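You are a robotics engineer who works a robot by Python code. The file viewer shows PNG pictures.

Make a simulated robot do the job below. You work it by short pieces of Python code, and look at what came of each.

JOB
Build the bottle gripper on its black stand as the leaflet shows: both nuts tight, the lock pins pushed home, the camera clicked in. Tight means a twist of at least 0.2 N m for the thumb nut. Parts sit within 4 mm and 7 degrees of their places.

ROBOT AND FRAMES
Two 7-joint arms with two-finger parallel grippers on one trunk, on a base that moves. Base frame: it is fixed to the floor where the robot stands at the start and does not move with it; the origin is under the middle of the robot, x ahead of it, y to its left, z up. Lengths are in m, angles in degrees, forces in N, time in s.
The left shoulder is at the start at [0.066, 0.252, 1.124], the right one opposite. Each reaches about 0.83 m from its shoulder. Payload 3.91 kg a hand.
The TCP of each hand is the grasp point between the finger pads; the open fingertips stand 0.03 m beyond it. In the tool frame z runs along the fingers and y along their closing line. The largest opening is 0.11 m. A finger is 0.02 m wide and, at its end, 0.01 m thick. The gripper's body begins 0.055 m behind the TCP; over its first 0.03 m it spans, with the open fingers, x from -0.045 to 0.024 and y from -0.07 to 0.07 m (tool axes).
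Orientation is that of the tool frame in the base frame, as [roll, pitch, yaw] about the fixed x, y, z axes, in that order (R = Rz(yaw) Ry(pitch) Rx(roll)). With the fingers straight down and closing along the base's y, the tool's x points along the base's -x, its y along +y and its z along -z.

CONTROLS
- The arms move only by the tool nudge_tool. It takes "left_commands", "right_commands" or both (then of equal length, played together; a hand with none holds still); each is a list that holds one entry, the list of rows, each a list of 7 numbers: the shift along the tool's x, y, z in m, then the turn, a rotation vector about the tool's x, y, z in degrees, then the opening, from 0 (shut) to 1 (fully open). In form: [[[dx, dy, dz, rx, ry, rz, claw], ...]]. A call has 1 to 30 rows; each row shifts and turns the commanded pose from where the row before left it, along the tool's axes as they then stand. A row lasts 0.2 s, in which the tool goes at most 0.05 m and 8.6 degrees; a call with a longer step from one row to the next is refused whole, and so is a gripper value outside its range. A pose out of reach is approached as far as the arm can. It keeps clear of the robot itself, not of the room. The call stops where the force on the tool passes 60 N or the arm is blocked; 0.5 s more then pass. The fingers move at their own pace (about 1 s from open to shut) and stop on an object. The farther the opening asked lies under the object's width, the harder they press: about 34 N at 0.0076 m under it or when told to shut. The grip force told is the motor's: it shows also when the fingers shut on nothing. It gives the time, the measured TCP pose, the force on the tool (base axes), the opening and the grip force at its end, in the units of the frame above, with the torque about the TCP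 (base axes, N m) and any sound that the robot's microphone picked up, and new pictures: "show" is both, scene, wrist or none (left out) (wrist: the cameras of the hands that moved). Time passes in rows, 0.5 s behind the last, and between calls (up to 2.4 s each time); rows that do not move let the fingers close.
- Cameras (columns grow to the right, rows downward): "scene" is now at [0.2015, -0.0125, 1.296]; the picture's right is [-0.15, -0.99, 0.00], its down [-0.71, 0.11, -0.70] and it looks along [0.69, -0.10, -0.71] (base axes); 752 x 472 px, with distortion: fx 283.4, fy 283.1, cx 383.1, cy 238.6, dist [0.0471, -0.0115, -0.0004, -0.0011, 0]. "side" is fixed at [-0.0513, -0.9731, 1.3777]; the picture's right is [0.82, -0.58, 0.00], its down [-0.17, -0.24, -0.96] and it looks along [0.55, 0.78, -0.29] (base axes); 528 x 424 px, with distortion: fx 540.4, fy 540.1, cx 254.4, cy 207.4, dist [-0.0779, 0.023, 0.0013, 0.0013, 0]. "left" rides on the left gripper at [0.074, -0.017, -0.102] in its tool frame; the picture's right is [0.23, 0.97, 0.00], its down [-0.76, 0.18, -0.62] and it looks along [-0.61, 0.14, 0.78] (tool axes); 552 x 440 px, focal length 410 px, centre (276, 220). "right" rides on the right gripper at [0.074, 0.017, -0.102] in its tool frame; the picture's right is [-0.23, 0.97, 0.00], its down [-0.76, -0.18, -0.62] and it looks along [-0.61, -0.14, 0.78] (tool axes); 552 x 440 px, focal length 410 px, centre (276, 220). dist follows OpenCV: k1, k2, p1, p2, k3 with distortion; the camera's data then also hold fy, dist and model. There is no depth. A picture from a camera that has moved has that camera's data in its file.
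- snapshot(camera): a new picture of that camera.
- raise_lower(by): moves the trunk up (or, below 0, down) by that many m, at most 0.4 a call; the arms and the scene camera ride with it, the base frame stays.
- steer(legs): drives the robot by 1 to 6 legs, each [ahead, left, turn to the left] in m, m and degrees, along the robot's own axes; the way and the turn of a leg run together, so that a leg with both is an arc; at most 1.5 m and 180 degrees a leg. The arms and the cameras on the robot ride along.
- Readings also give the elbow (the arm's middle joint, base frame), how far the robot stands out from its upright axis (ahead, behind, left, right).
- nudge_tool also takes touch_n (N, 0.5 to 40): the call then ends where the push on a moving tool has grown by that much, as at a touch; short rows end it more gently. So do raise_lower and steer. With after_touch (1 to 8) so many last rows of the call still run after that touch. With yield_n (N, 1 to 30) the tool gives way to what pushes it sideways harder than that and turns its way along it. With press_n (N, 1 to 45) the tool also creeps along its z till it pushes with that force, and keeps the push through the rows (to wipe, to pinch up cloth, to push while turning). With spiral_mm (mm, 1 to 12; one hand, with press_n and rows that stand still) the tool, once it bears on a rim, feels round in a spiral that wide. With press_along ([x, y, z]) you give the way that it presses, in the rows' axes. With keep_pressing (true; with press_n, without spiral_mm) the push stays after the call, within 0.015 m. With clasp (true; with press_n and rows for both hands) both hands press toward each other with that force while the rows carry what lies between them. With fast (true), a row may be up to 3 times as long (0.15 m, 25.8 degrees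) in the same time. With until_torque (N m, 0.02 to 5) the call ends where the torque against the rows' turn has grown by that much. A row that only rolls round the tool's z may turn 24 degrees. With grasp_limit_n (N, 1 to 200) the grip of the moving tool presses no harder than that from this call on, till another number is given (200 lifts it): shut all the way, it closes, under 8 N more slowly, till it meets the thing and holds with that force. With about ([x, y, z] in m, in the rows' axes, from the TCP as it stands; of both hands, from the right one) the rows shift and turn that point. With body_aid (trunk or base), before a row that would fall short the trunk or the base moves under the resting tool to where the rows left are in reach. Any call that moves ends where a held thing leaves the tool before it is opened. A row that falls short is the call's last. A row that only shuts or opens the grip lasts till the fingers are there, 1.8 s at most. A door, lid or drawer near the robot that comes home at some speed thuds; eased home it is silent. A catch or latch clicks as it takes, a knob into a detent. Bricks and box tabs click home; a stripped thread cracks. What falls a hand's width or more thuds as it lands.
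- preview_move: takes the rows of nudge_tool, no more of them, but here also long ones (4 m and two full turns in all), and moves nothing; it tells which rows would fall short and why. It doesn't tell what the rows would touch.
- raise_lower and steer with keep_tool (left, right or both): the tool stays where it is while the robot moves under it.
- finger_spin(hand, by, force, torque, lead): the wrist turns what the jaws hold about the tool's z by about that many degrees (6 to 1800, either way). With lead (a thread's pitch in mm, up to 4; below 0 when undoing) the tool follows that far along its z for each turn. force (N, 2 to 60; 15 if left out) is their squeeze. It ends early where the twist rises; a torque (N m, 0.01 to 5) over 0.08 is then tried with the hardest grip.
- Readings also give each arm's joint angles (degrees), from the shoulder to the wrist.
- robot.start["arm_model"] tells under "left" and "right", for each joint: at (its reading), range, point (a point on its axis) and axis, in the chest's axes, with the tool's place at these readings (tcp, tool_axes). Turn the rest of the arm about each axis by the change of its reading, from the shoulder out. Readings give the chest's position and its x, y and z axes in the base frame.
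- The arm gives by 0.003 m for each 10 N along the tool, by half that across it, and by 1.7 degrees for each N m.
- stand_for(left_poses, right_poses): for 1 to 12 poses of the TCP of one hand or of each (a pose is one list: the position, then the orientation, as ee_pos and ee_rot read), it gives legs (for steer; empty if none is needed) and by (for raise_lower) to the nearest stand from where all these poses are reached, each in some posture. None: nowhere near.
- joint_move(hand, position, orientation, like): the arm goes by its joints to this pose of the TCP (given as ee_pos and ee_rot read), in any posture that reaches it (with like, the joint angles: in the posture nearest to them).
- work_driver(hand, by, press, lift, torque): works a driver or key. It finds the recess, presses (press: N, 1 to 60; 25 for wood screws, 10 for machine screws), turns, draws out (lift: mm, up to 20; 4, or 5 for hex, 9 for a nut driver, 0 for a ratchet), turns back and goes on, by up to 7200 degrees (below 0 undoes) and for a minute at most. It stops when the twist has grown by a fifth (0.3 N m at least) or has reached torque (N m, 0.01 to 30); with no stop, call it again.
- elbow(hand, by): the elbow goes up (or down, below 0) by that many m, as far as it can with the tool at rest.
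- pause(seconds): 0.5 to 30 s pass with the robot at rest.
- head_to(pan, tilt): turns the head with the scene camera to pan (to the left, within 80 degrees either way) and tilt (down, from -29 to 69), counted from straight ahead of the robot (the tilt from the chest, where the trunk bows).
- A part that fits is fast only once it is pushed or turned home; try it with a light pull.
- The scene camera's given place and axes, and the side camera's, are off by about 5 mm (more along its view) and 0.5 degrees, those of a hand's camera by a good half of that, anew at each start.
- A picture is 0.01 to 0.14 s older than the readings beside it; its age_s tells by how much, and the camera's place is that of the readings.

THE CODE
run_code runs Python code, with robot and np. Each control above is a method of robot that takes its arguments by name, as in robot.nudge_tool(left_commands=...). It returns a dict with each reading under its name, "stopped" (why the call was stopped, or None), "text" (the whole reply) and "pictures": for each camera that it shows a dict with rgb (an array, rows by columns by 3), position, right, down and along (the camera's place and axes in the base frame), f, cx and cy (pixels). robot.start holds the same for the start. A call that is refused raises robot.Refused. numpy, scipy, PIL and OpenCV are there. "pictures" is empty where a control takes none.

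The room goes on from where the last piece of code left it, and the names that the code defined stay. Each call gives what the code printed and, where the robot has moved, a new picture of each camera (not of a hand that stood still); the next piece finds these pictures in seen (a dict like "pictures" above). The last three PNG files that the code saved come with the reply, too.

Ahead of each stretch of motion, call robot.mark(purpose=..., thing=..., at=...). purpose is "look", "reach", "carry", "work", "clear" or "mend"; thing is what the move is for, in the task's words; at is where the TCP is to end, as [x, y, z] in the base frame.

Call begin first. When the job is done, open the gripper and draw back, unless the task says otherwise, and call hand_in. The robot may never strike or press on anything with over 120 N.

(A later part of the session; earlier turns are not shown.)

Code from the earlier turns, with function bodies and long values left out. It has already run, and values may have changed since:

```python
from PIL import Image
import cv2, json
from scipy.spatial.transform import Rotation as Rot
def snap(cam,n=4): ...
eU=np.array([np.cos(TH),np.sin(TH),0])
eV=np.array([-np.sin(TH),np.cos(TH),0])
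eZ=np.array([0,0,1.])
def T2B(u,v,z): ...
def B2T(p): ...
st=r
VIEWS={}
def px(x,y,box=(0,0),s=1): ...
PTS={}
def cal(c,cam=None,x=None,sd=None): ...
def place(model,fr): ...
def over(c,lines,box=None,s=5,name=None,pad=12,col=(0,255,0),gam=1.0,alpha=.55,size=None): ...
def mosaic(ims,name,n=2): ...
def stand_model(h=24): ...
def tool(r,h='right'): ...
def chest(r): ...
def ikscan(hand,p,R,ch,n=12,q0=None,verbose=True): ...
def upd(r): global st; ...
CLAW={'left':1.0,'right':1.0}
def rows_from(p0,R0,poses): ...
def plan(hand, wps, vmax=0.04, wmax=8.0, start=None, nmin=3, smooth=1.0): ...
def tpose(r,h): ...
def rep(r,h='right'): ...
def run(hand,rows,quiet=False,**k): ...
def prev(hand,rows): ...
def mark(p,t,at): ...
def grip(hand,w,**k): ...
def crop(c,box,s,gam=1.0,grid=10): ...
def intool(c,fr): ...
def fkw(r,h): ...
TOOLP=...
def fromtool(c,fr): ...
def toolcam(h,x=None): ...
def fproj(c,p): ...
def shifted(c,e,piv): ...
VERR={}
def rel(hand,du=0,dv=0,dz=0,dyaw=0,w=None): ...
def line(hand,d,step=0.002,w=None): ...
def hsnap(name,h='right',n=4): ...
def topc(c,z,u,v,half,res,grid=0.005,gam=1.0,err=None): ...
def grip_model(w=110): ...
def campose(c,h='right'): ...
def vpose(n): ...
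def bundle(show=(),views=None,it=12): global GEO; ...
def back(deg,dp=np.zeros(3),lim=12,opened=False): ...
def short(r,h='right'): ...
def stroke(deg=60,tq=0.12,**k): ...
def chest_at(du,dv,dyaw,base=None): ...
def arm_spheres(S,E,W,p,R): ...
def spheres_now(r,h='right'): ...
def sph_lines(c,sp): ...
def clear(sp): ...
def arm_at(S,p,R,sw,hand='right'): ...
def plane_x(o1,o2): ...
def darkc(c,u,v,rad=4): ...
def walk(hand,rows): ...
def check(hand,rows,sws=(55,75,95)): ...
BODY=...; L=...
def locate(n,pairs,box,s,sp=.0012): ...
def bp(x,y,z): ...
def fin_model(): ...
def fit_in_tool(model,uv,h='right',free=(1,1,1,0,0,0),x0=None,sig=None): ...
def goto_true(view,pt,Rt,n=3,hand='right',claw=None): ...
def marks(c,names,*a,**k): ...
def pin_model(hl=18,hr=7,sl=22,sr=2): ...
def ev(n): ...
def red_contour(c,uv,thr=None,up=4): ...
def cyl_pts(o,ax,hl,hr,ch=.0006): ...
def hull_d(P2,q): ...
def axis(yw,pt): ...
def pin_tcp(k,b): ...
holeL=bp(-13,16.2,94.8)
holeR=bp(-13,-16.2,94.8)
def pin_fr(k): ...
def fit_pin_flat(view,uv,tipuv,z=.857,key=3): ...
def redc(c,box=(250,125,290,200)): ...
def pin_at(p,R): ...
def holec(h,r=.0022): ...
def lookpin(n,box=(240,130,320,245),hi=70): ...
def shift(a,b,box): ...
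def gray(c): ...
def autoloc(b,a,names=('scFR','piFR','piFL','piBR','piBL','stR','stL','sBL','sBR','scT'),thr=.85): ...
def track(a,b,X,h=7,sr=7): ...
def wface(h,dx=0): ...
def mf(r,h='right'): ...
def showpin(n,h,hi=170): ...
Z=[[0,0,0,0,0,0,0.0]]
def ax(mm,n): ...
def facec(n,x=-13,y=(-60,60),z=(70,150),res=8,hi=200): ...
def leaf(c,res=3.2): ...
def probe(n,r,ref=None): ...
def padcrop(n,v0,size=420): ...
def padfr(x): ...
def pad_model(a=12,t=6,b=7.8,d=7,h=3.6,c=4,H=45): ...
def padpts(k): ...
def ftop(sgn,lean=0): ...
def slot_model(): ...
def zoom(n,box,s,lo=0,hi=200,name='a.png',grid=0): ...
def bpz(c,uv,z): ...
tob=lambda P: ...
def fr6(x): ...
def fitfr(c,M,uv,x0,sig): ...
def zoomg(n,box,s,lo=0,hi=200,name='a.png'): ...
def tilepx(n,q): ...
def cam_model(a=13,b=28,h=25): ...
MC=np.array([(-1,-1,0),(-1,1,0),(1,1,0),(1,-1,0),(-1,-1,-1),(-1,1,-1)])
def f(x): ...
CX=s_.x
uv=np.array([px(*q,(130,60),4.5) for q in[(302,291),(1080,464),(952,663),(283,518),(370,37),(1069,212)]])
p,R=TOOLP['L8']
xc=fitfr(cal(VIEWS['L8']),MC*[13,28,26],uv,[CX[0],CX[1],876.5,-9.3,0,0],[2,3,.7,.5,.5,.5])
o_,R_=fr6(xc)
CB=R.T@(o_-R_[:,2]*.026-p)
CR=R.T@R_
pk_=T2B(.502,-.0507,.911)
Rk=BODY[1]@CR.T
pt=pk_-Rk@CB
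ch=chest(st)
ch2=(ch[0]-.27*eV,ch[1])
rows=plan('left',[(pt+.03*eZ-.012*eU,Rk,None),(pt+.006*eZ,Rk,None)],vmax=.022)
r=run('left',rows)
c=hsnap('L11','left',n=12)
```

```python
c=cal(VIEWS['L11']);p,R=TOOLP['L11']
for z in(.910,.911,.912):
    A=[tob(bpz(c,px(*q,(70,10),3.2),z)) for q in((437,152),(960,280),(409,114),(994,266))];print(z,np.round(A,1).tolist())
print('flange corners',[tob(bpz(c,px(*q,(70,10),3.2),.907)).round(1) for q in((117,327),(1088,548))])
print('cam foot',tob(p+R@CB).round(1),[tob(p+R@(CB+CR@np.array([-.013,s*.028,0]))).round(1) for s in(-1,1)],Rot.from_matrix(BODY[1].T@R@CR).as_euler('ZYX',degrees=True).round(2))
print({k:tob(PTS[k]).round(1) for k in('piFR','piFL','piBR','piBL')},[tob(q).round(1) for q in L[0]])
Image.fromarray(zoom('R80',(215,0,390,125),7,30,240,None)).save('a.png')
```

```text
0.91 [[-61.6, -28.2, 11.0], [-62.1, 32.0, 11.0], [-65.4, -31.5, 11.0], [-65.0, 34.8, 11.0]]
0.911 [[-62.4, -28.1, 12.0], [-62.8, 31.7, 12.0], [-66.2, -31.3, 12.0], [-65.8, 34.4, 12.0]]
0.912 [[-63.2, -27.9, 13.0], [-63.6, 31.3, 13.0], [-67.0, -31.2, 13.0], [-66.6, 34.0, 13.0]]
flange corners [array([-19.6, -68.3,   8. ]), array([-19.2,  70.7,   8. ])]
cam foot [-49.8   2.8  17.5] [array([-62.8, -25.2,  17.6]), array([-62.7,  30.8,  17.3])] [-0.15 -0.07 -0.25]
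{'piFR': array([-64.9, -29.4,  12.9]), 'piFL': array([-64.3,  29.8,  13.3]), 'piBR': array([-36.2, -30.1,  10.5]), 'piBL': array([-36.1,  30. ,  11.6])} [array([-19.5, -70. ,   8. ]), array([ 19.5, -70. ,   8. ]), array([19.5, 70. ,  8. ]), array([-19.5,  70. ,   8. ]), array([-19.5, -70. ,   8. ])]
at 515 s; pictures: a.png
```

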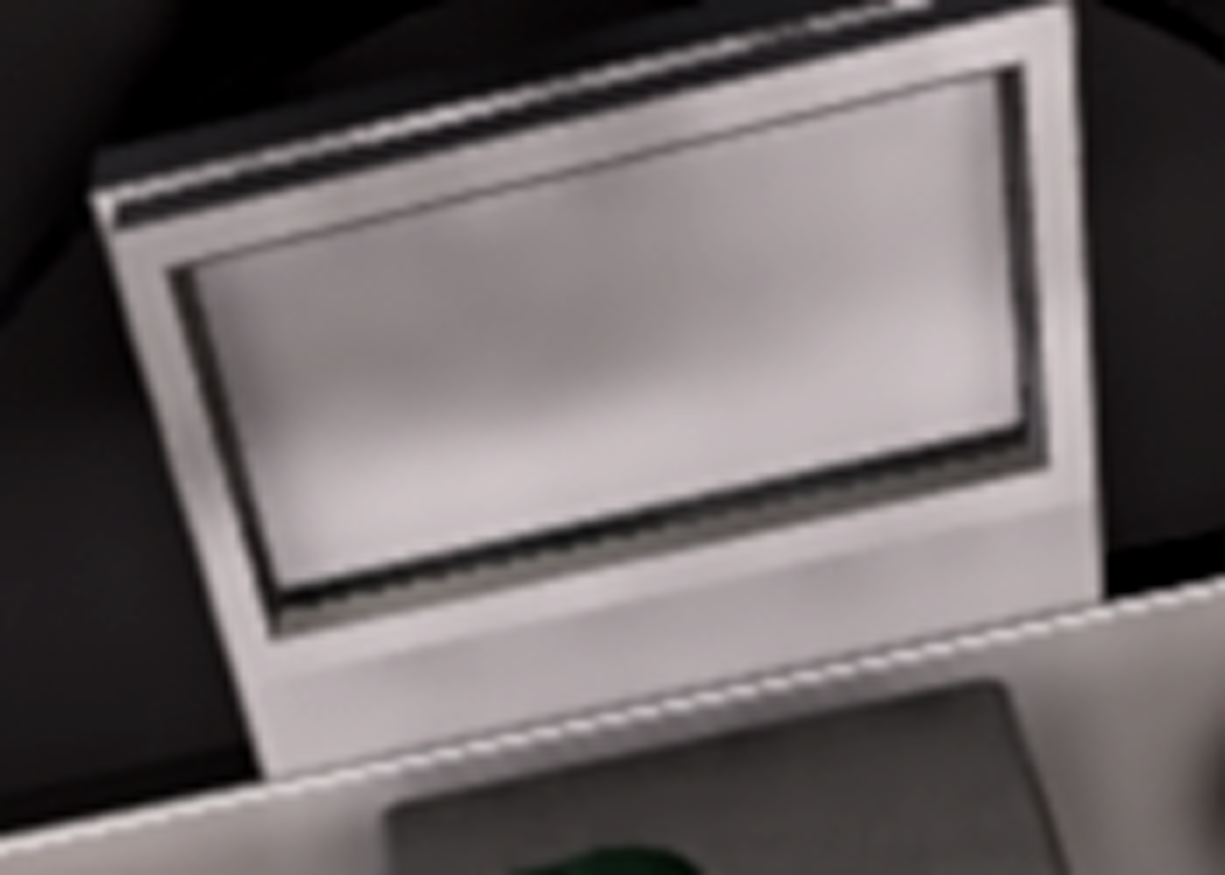

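```python
VERR['L11']=np.zeros(6)
Rt=Rot.from_euler('z',.35,degrees=True).as_matrix()@R
p1=p+.0014*eU-.0011*eV-.003*eZ
mark('work','camera',p1-.009*eZ)
rows=goto_true('L11',p1,Rt,n=2,hand='left')+[[float(x) for x in Rt.T@(-eZ)*.0015]+[0,0,0,0.]]*9
r=run('left',rows,touch_n=4);c=hsnap('L12','left',n=12)
print(tob(tool(st,'left')[0]+tool(st,'left')[1]@CB))
zoom('L12',(150,10,430,220),4.5,0,200,'a.png');
```

```text
t 516.8 left [ 0.4949 -0.0495  0.9526] [ 1.9 19.6 -0.5] F [-3.3 -0.7 -4.7] M [ 0.11 -0.06 -0.07] w 0.0549 gf 33.7 q [103.6, 23.3, -103.7, 111.7, 62.5, -77.9, 95.4] elb [0.4  0.25 1.2 ] stop stopped in row 6 (left hand): the force on the tool changed by as much as was asked; the commanded pose now lies on the row's line, as far along as the tool got
    ["left joints allow a turn about the tool's z of: [280.0, -110.0]", 'heard: snap', "stopped in row 6 (left hand): the force on the tool changed by as much as was asked; the commanded pose now lies on the row's line, as far along as the tool got"]
[-51.2647   1.1744  10.1371]
at 517 s; pictures: scene, left, side, a.png
```

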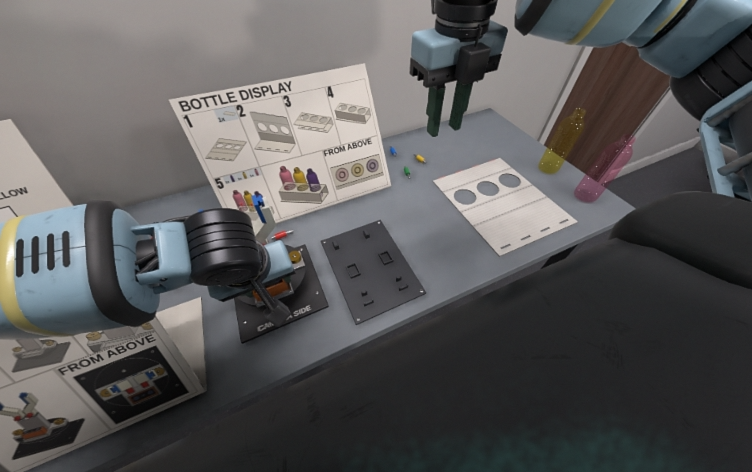

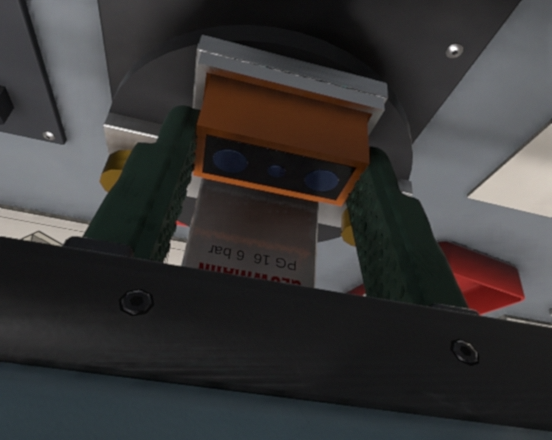

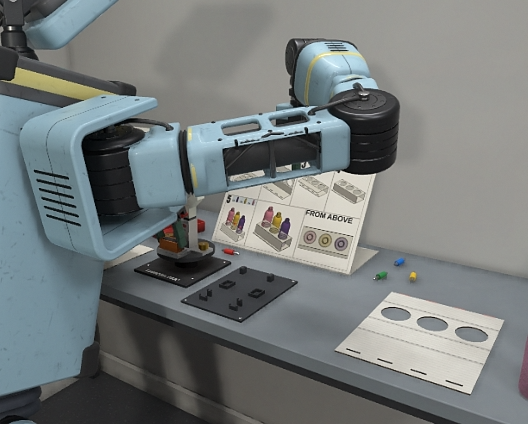

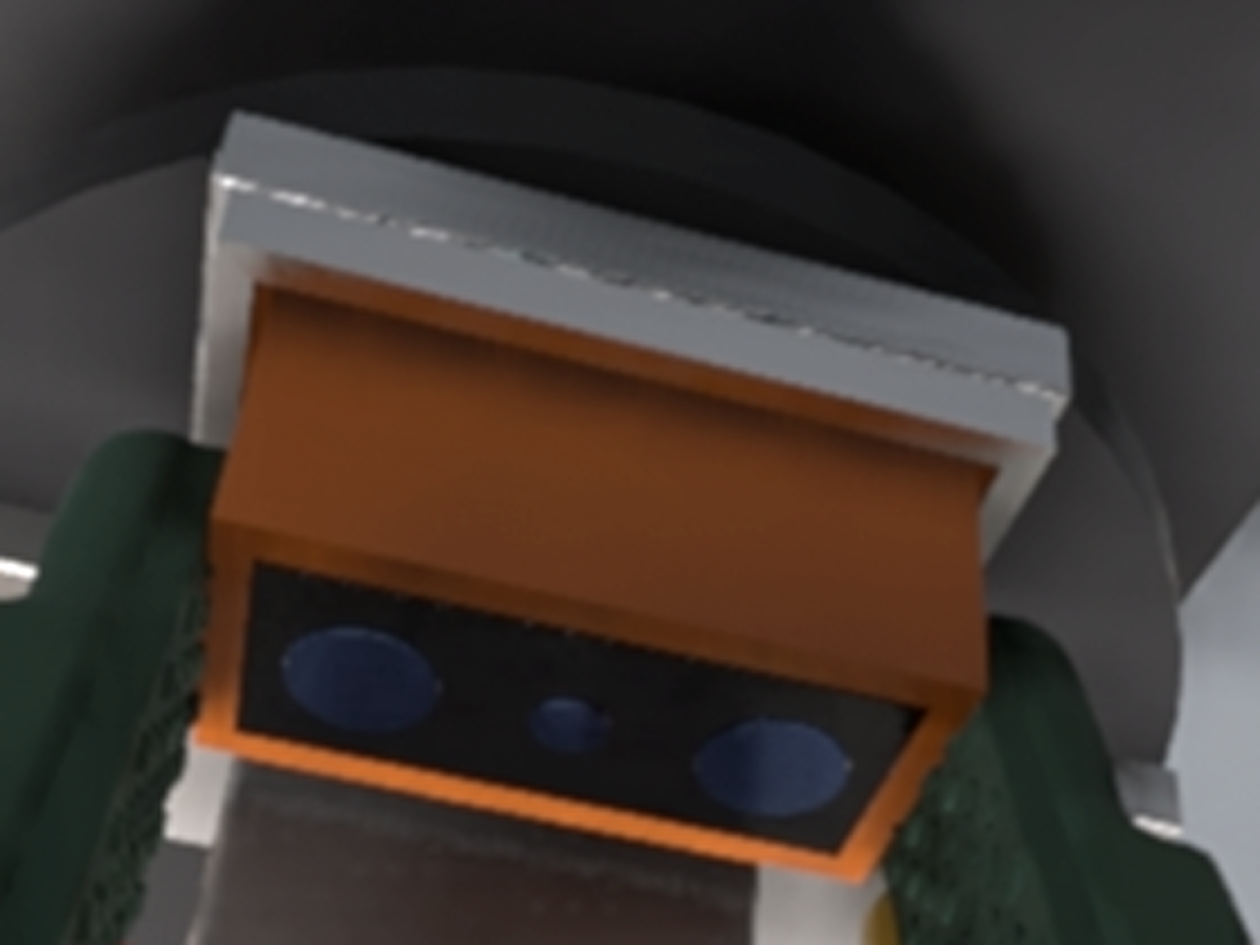

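```python
r=run('left',line('left',-.0015*eU-.0075*eZ,step=.002)+Z*3);F=mf(r,'left');print(F,tob(tool(st,'left')[0]+tool(st,'left')[1]@CB))
c=hsnap('L13','left',n=8)
r=run('left',line('left',(F[2]+.7+2.0)/2000*eZ,step=.002)+Z*3);F=mf(r,'left');print(F,tob(tool(st,'left')[0]+tool(st,'left')[1]@CB))
c=hsnap('L14','left',n=8)
Image.fromarray(np.vstack([zoom(n,(170,20,410,140),3.4,0,200,None) for n in('L12','L13','L14')])).save('a.png')
print(shift('L12','L13',(185,25,230,70)),shift('L12','L14',(185,25,230,70)),shift('L12','L14',(210,140,340,190)))
```

```text
t 518.3 left [ 0.4949 -0.0496  0.9525] [ 1.9 19.7 -0.5] F [-1.9  1.5 10.8] M [ 0.24  0.17 -0.1 ] w 0.0549 gf 34.0 q [103.4, 23.3, -103.6, 111.6, 62.3, -78.0, 95.3] elb [0.4  0.25 1.2 ] stop None
    ['left_mean force: [-1.66, 0.93, 11.2]', 'right_mean force: [-0.31, 0.02, -0.43]', "left joints allow a turn about the tool's z of: [280.0, -110.0]"]
[-1.2443  1.4395 11.2   ] [-51.2243   1.0823  10.0482]
t 519.8 left [ 0.4959 -0.049   0.9558] [ 2.  19.8 -0.8] F [ 0.2 -0.9  0.8] M [-0.06  0.05 -0.04] w 0.0549 gf 33.4 q [103.5, 23.6, -103.3, 112.0, 62.4, -78.1, 95.5] elb [0.4  0.25 1.2 ] stop None
    ['left_mean force: [-0.75, -0.31, -1.39]', 'right_mean force: [0.08, -0.11, 0.02]', "left joints allow a turn about the tool's z of: [280.0, -110.0]", 'heard: pop']
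[-0.8107 -0.0362 -1.39  ] [-50.0773   1.4273  13.3614]
[-0.01  0.13] [ 1.97 -5.57] [-0.16  0.03]
at 520 s; pictures: scene, side, a.png
```

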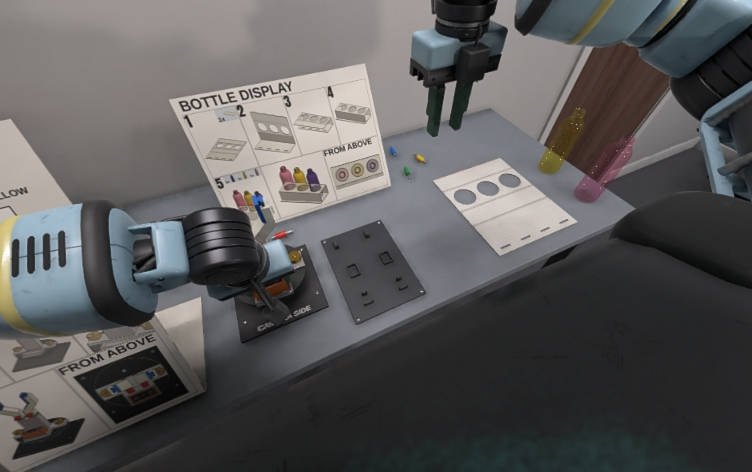

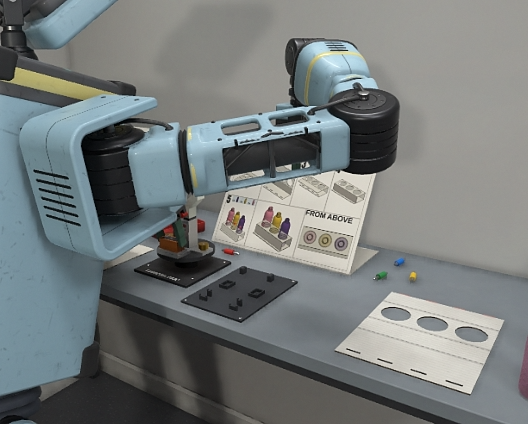

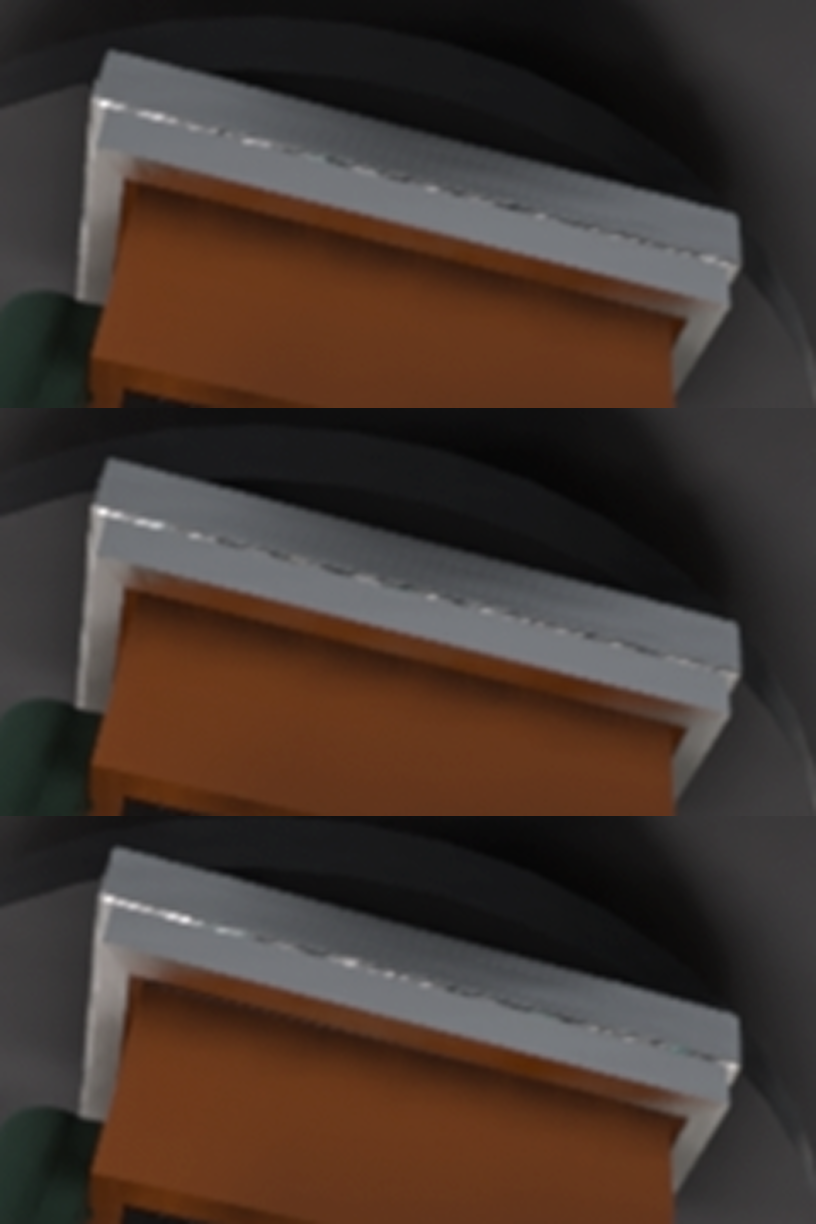

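```python
p0,R0=tool(st,'left')
mark('work','camera',p0-.0033*eZ)
r=run('left',line('left',.016*eZ,step=.004)+Z)
r=run('left',line('left',-.012*eZ,step=.004)+line('left',-.012*eZ,step=.0015),touch_n=4)
print(tob(tool(st,'left')[0]+tool(st,'left')[1]@CB))
c=hsnap('L15','left',n=8);print(shift('L12','L15',(185,25,230,70)),shift('L12','L15',(210,140,340,190)))
```

```text
t 521.0 left [ 0.4956 -0.051   0.9705] [ 2.  19.6 -0.7] F [-0.2  0.1 -0.3] M [-0.02 -0.03  0.  ] w 0.0549 gf 34.2 q [104.8, 23.8, -102.0, 112.6, 64.2, -79.3, 95.0] elb [0.4  0.25 1.21] stop None
    ["left joints allow a turn about the tool's z of: [280.0, -110.0]"]
t 523.0 left [ 0.496  -0.0491  0.9542] [ 1.9 19.7 -0.5] F [-1.1 -1.  -5.9] M [ 0.07  0.03 -0.02] w 0.0549 gf 33.4 q [103.0, 23.4, -103.0, 111.8, 62.1, -78.5, 95.2] elb [0.4  0.25 1.2 ] stop stopped in row 8 (left hand): the force on the tool changed by as much as was asked; the commanded pose now lies on the row's line, as far along as the tool got
    ["left joints allow a turn about the tool's z of: [280.0, -110.0]", 'heard: snap', "stopped in row 8 (left hand): the force on the tool changed by as much as was asked; the commanded pose now lies on the row's line, as far along as the tool got"]
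[-50.0636   1.6046  11.7482]
[ 0.54 -0.49] [ 0.04 -0.02]
at 523 s; pictures: scene, side
```

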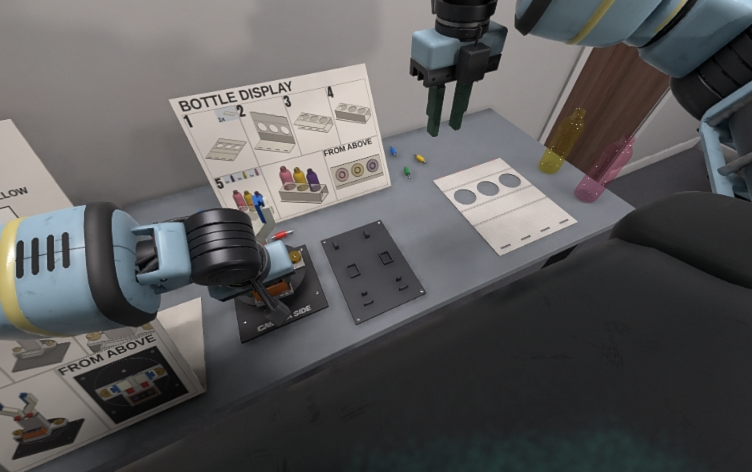

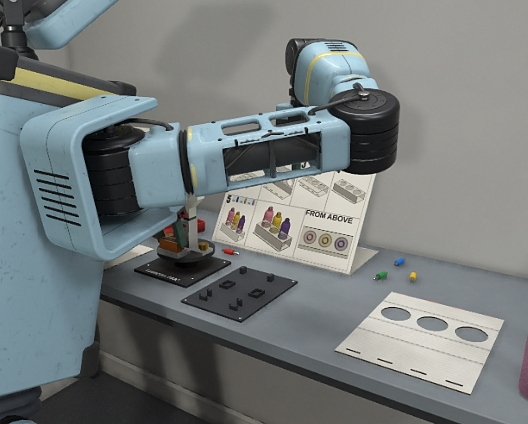

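```python
r=run('left',line('left',-.004*eZ,step=.002)+Z*2)
print(mf(r,'left'))
if 'pop' not in r['text']:
    p0,R0=tool(st,'left');mark('clear','camera',T2B(.40,-.03,1.08))
    r=grip('left',.08)
c=hsnap('L16','left',n=8);zoom('L16',(130,10,450,220),4,0,200,'a.png');
```

```text
t 523.9 left [ 0.496  -0.0491  0.9539] [ 1.9 19.6 -0.5] F [-3.8  3.1  1.1] M [0.16 0.07 0.01] w 0.0549 gf 33.7 q [102.8, 23.4, -102.9, 111.6, 62.1, -78.5, 95.1] elb [0.4  0.25 1.2 ] stop None
    ['left_mean force: [-3.47, 1.48, 1.06]', 'right_mean force: [0.18, 0.11, 0.12]', "left joints allow a turn about the tool's z of: [280.0, -110.0]"]
[-2.759   2.5727  1.06  ]
t 525.3 left [ 0.4961 -0.0491  0.954 ] [ 1.9 19.7 -0.5] F [ 0.3 -0.2 -1. ] M [-0.04  0.    0.01] w 0.0799 gf 0.1 q [102.8, 23.4, -102.9, 111.7, 62.0, -78.6, 95.2] elb [0.4  0.25 1.2 ] stop None
    ['left_mean force: [-0.73, -0.2, -0.78]', 'right_mean force: [-0.05, -0.14, -0.16]', "left joints allow a turn about the tool's z of: [280.0, -110.0]"]
at 525 s; pictures: scene, left, side, a.png
```

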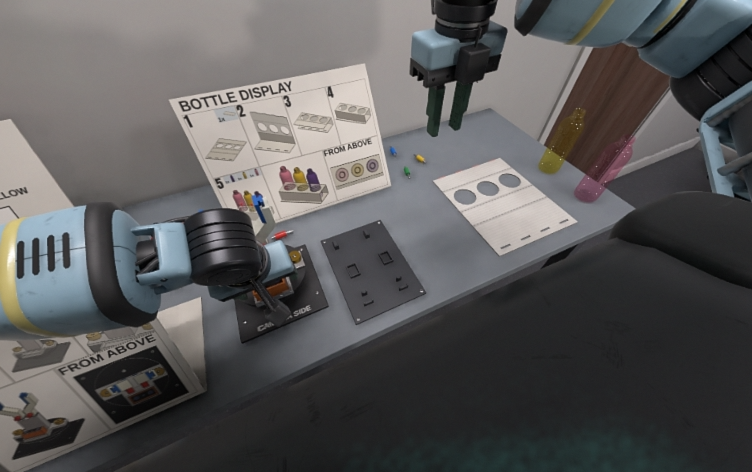

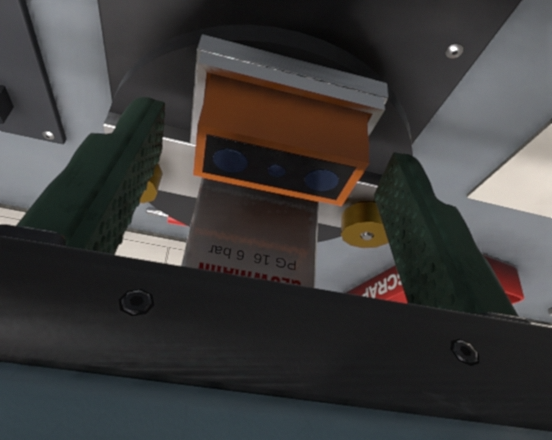

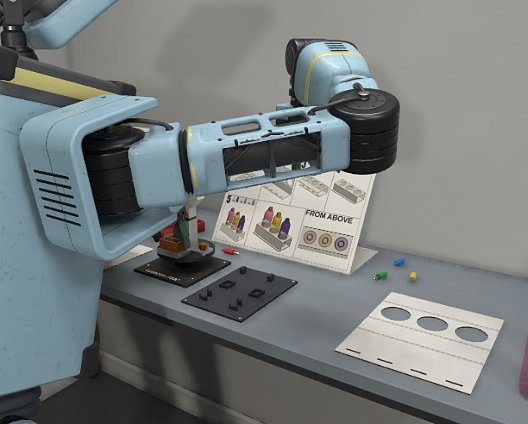

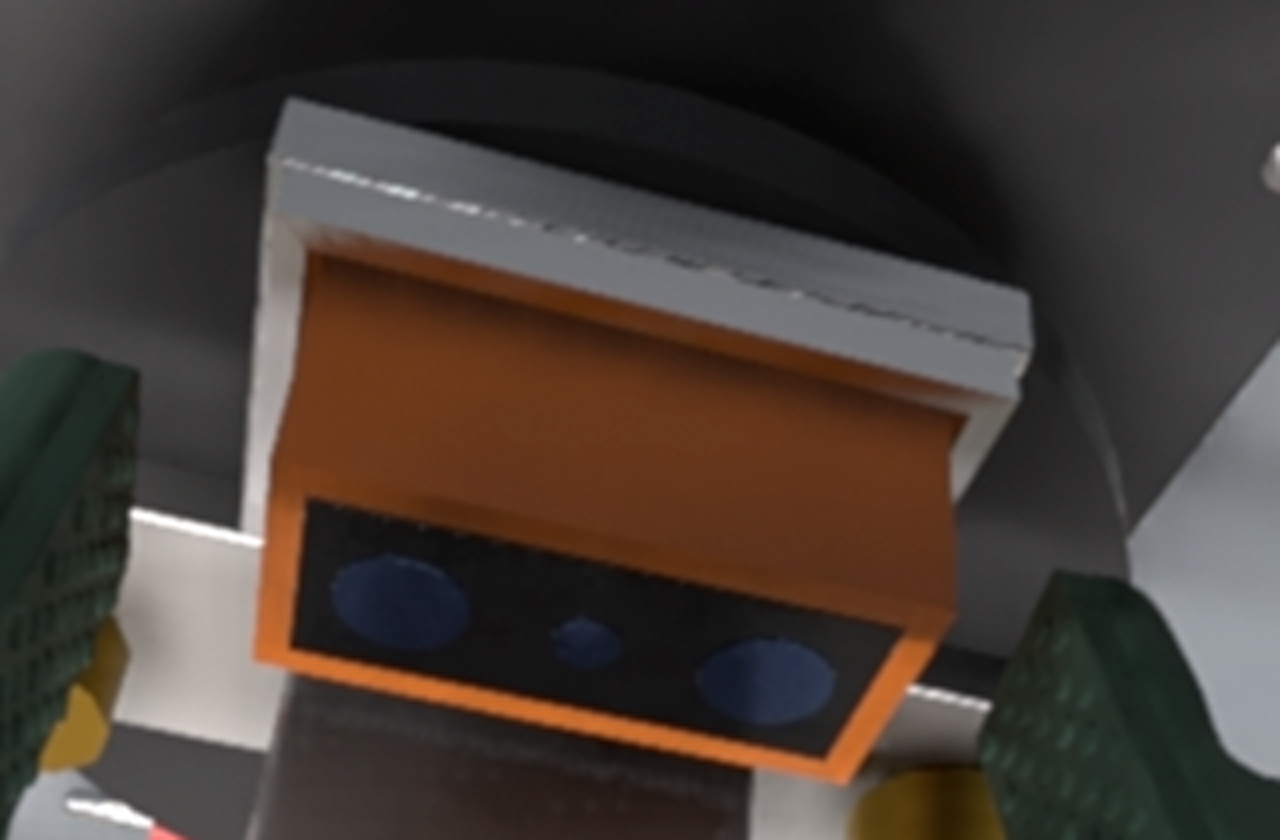

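```python
p0,R0=tool(st,'left')
rows=plan('left',[(p0-R0[:,2]*.04,None,.085),(T2B(.455,-.049,1.045),None,.09)],vmax=.022)
r=run('left',rows);c=hsnap('L17','left',n=12)
marks(c,['scFR','piFR','piFL','stR','stL','sBL','sBR','scT','scBR','scBL','jLfi','jRfi','sFL','sFR'],'a.png',(90,0,460,290),3.6)
```

```text
t 527.3 left [ 0.4546 -0.0511  1.0426] [ 1.9 19.8 -0.6] F [-0.4 -0.9 -0.3] M [0.   0.03 0.02] w 0.0909 gf 0.1 q [111.1, 25.0, -95.6, 122.2, 72.5, -87.2, 99.8] elb [0.39 0.26 1.25] stop None
    ["left joints allow a turn about the tool's z of: [270.0, -80.0]"]
at 527 s; pictures: scene, left, side, a.png
```

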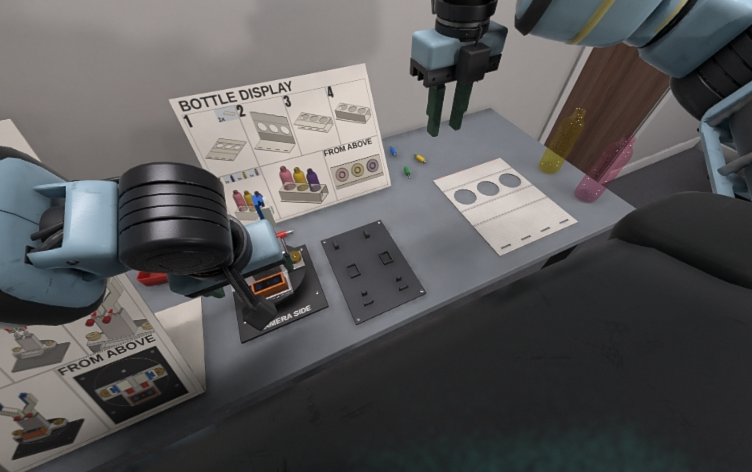

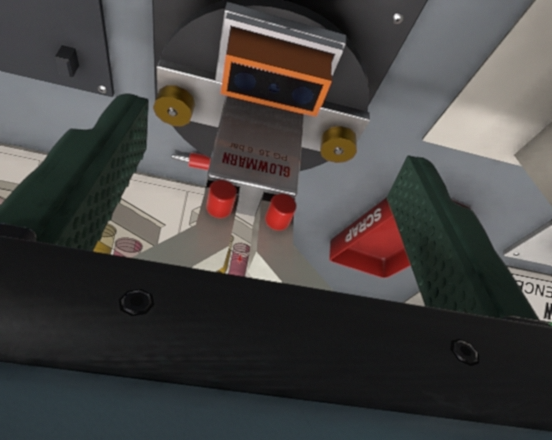

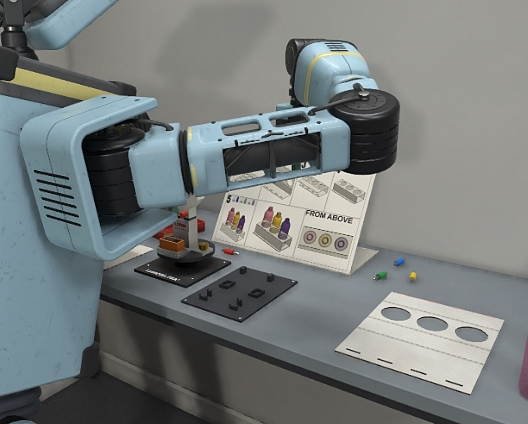

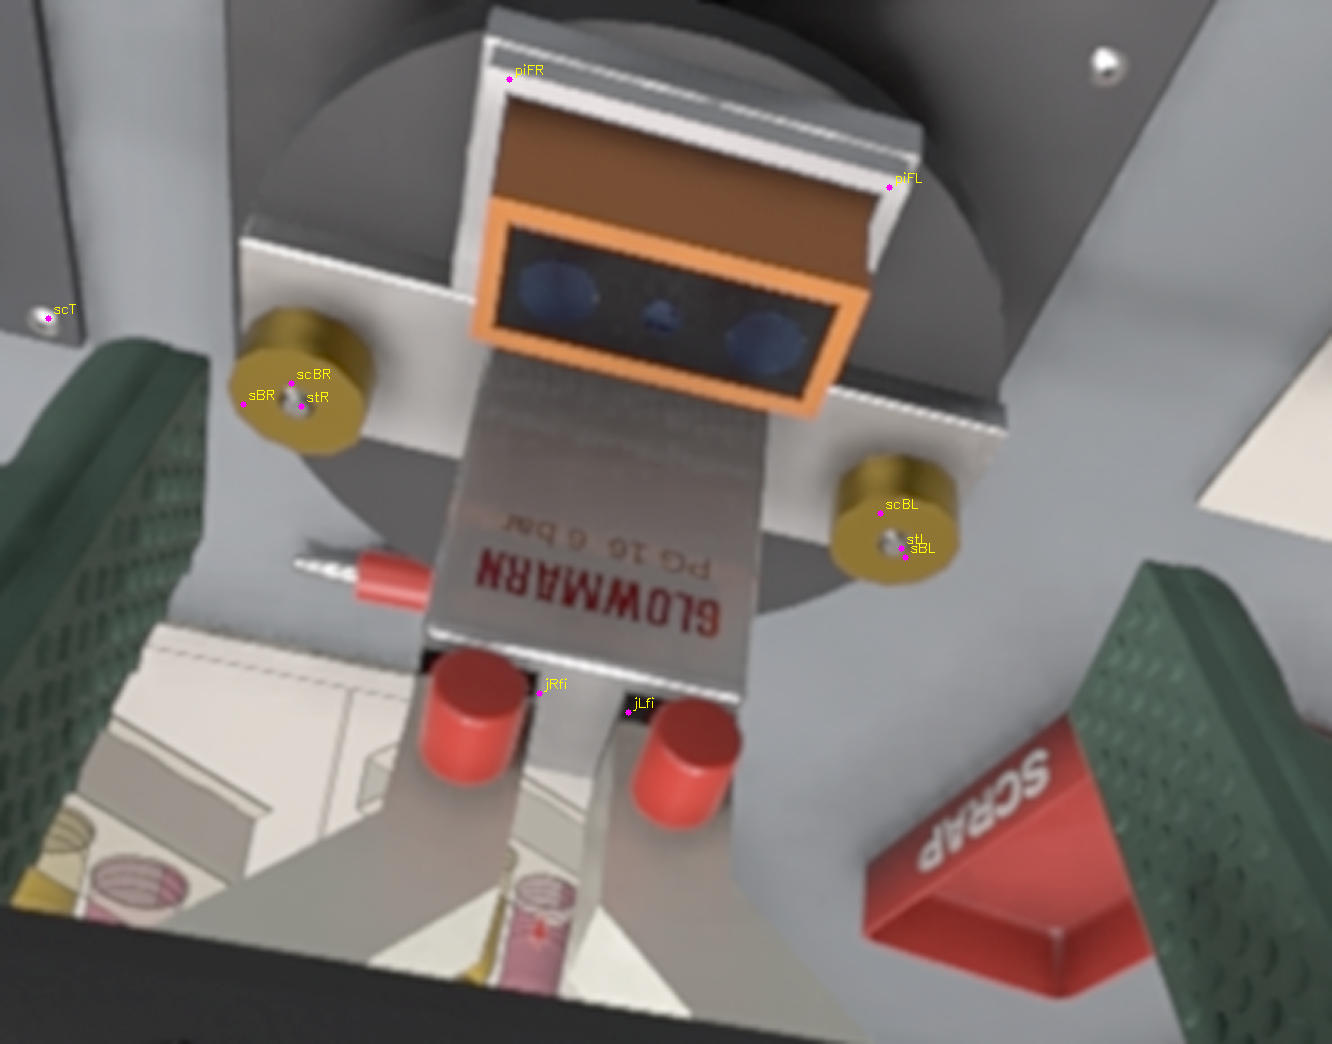

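```python
locate('L17',[(PTS['piFR'],(506,92)),(PTS['piFL'],(882,197)),(PTS['stR'],(296,405)),(PTS['stL'],(894,545)),(PTS['scT'],(43,321)),(PTS['jRfi'],(536,699)),(PTS['jLfi'],(624,719)),(bp(-19.5,-70,8),(240,241)),(bp(-19.5,70,8),(1007,435))],(90,0),3.6)
c=ev('L17')
ln=sum([place(pin_model(16,7,.1),(h,BODY[1])) for h in(holeL,holeR)],[])+place(cam_model(13,28,26),(bp(-50,0,34.5),BODY[1]))
over(c,ln,box=(180,15,360,250),s=4.5,name='a.png',alpha=.45)
Image.fromarray(facec('L17',y=(-40,40),z=(70,130),res=12)).save('b.png')
```

```text
L17 true [ 0.4532 -0.0509  1.0425] [ 1.98 19.87 -0.52] err [-1.4  0.2 -0.1] res [1.6 0.9 1.4 1.9 0.5 0.5 0.8 1.  0.4]
at 527 s; pictures: a.png, b.png
```

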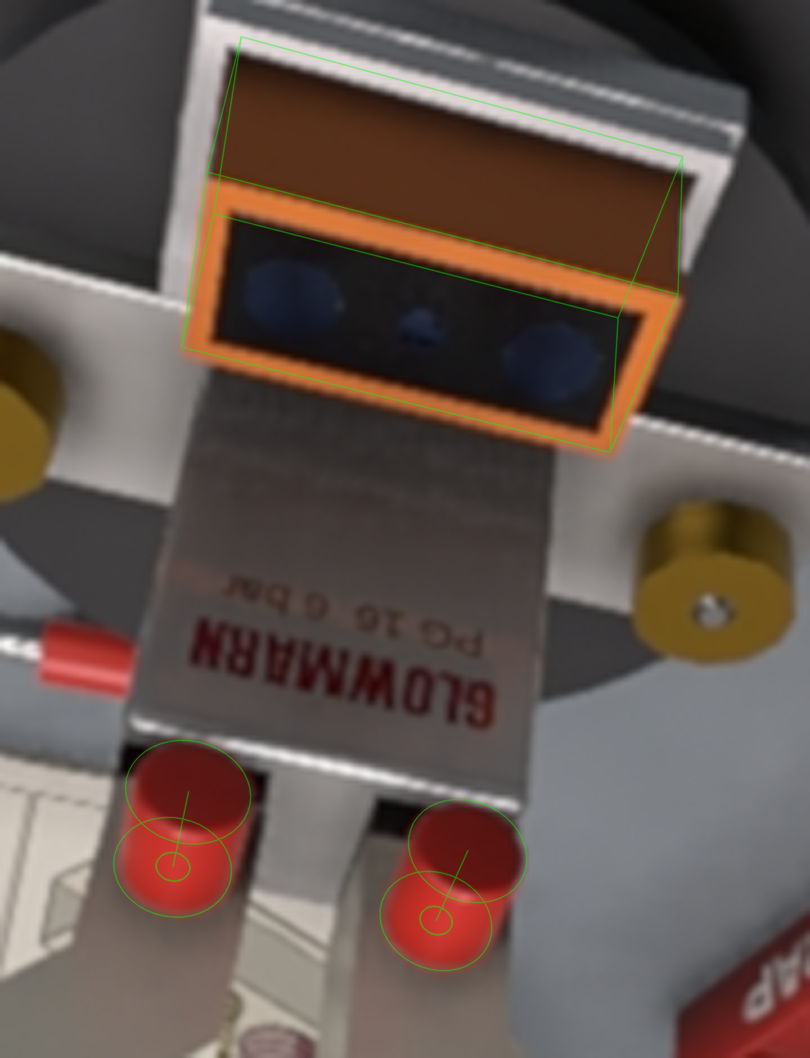

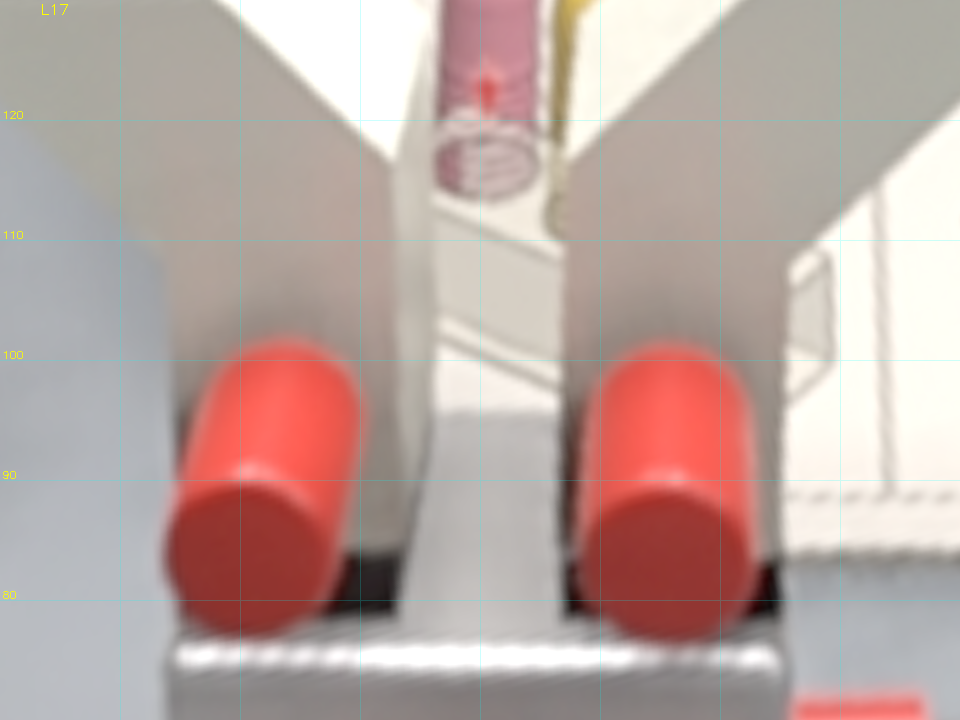

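```python
pe=T2B(.39,.03,1.14);mark('clear','camera',pe)
lrows=plan('left',[(pe,None,.11)],vmax=.03);print(check('left',lrows));prev('left',lrows)
rrows=[[0,0,0,0,0,0,1.0]]*len(lrows)
r=upd(robot.nudge_tool(left_commands=[lrows],right_commands=[rrows]));CLAW['left']=CLAW['right']=1;rep(r,'left')
def nuttop(n,k,z=.9205):
    c=cal(ev(n));g=np.arange(-17,17,1/9)/1000;A,B=np.meshgrid(g,g);P=PTS[k]*[1,1,0]+z*eZ+A.reshape(-1,1)*eV+B.reshape(-1,1)*eU
    uv=fproj(c,P).reshape(*A.shape,2).astype(np.float32);im=cv2.remap(np.asarray(c['rgb']).astype(np.float32),uv[...,0],uv[...,1],cv2.INTER_CUBIC);return (np.clip(im/170,0,1)*255).astype(np.uint8)
Image.fromarray(np.vstack([np.hstack([nuttop(n,k) for n in('R55','R57','R89','L17')]) for k in('stR','stL')])).save('a.png')
c=snap('scene',10);c['cam']='scene';VIEWS['S20']=c;zoom('S20',(150,160,370,360),5,0,220,'b.png')
c=hsnap('L18','left',n=8);zoom('L18',(60,0,400,260),3.5,0,220,'c.png');
```

```text
{'grip': 0.103, 'disp': 0.313, 'air': 0.419, 'wall': 0.488}
7 every row is in reach
t 529.1 left [0.3905 0.031  1.1394] [ 1.7 19.8 -0.7] F [ 0.1 -0.7 -0.1] M [ 0.06  0.01 -0.03] w 0.109 gf 0.0 q [121.7, 41.1, -84.5, 138.4, 90.3, -94.1, 98.8] elb [0.34 0.34 1.3 ] stop None
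    ["left joints allow a turn about the tool's z of: [270.0, -70.0]", "right joints allow a turn about the tool's z of: [300.0, -40.0]"]
at 529 s; pictures: scene, right, left, side, a.png, b.png, c.png
```

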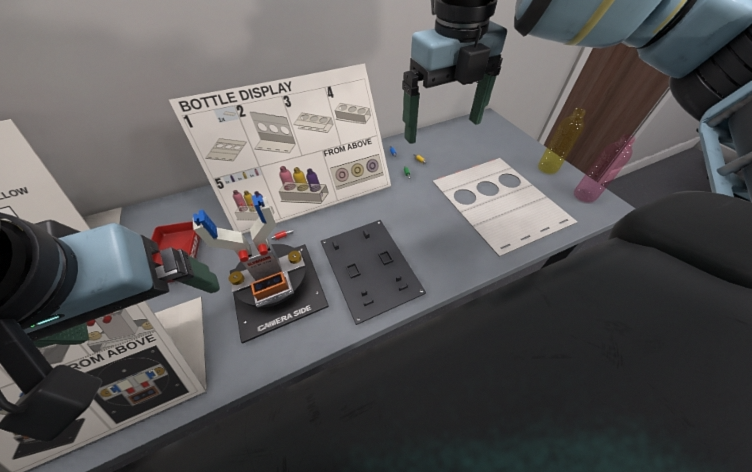

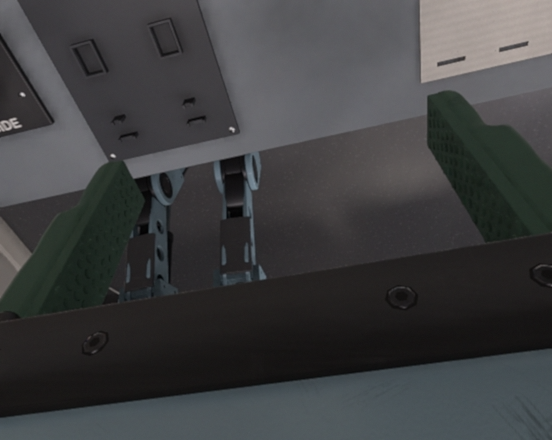

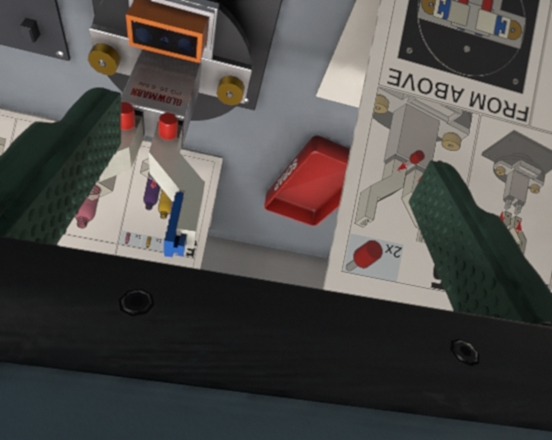

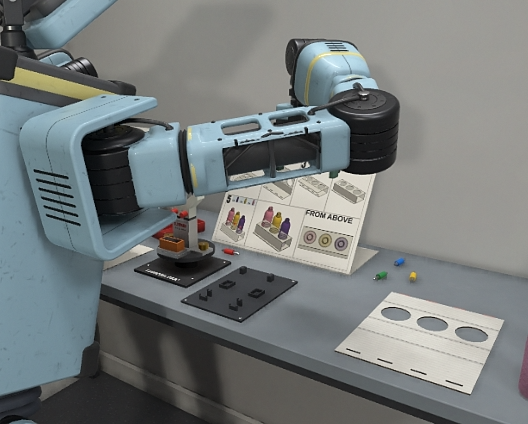

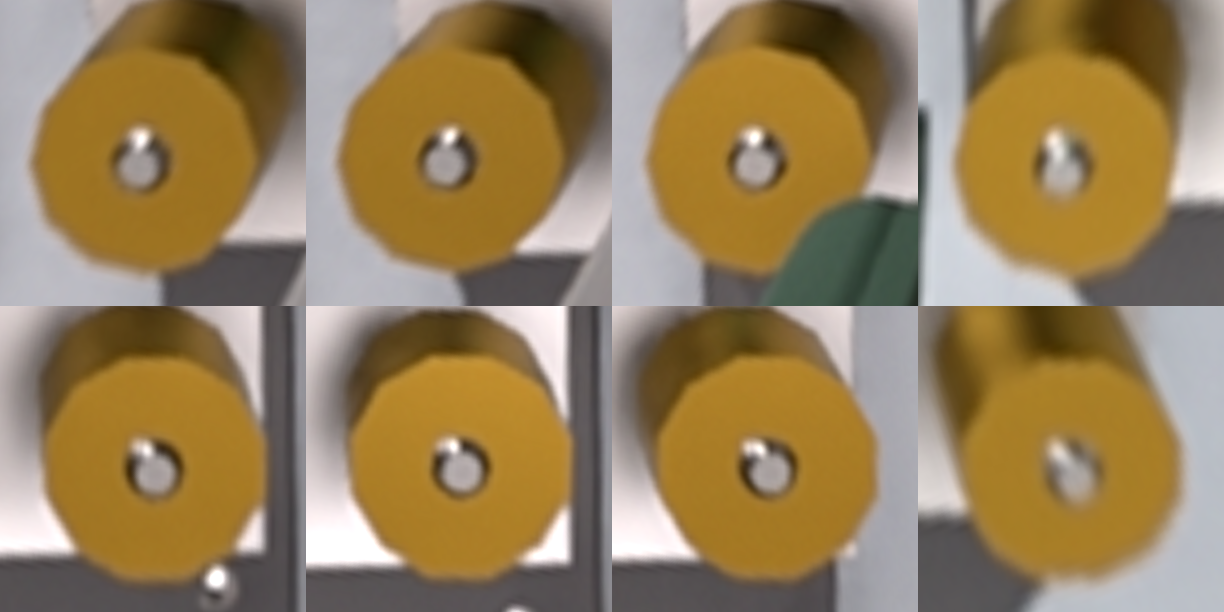

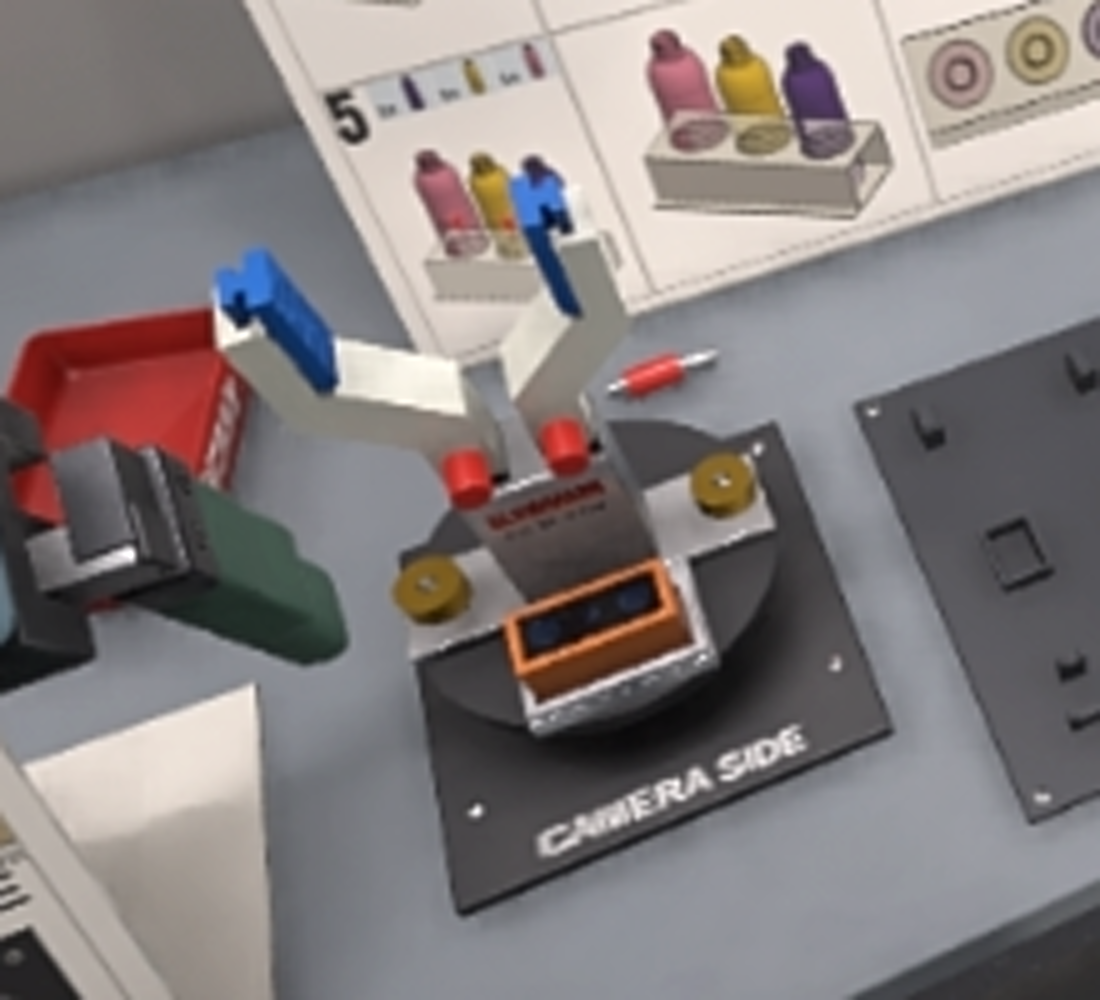

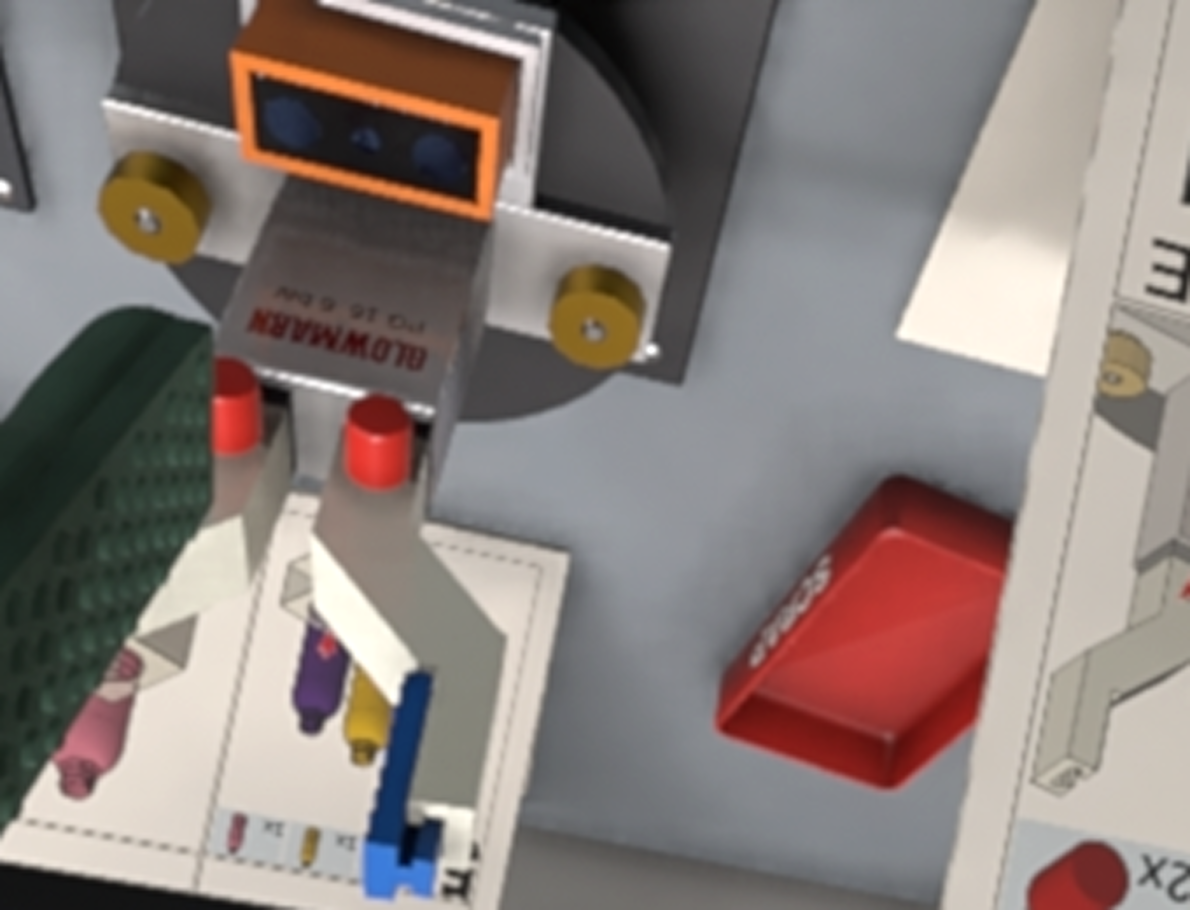

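Request:
hand_in()

```text
Handed in.
```

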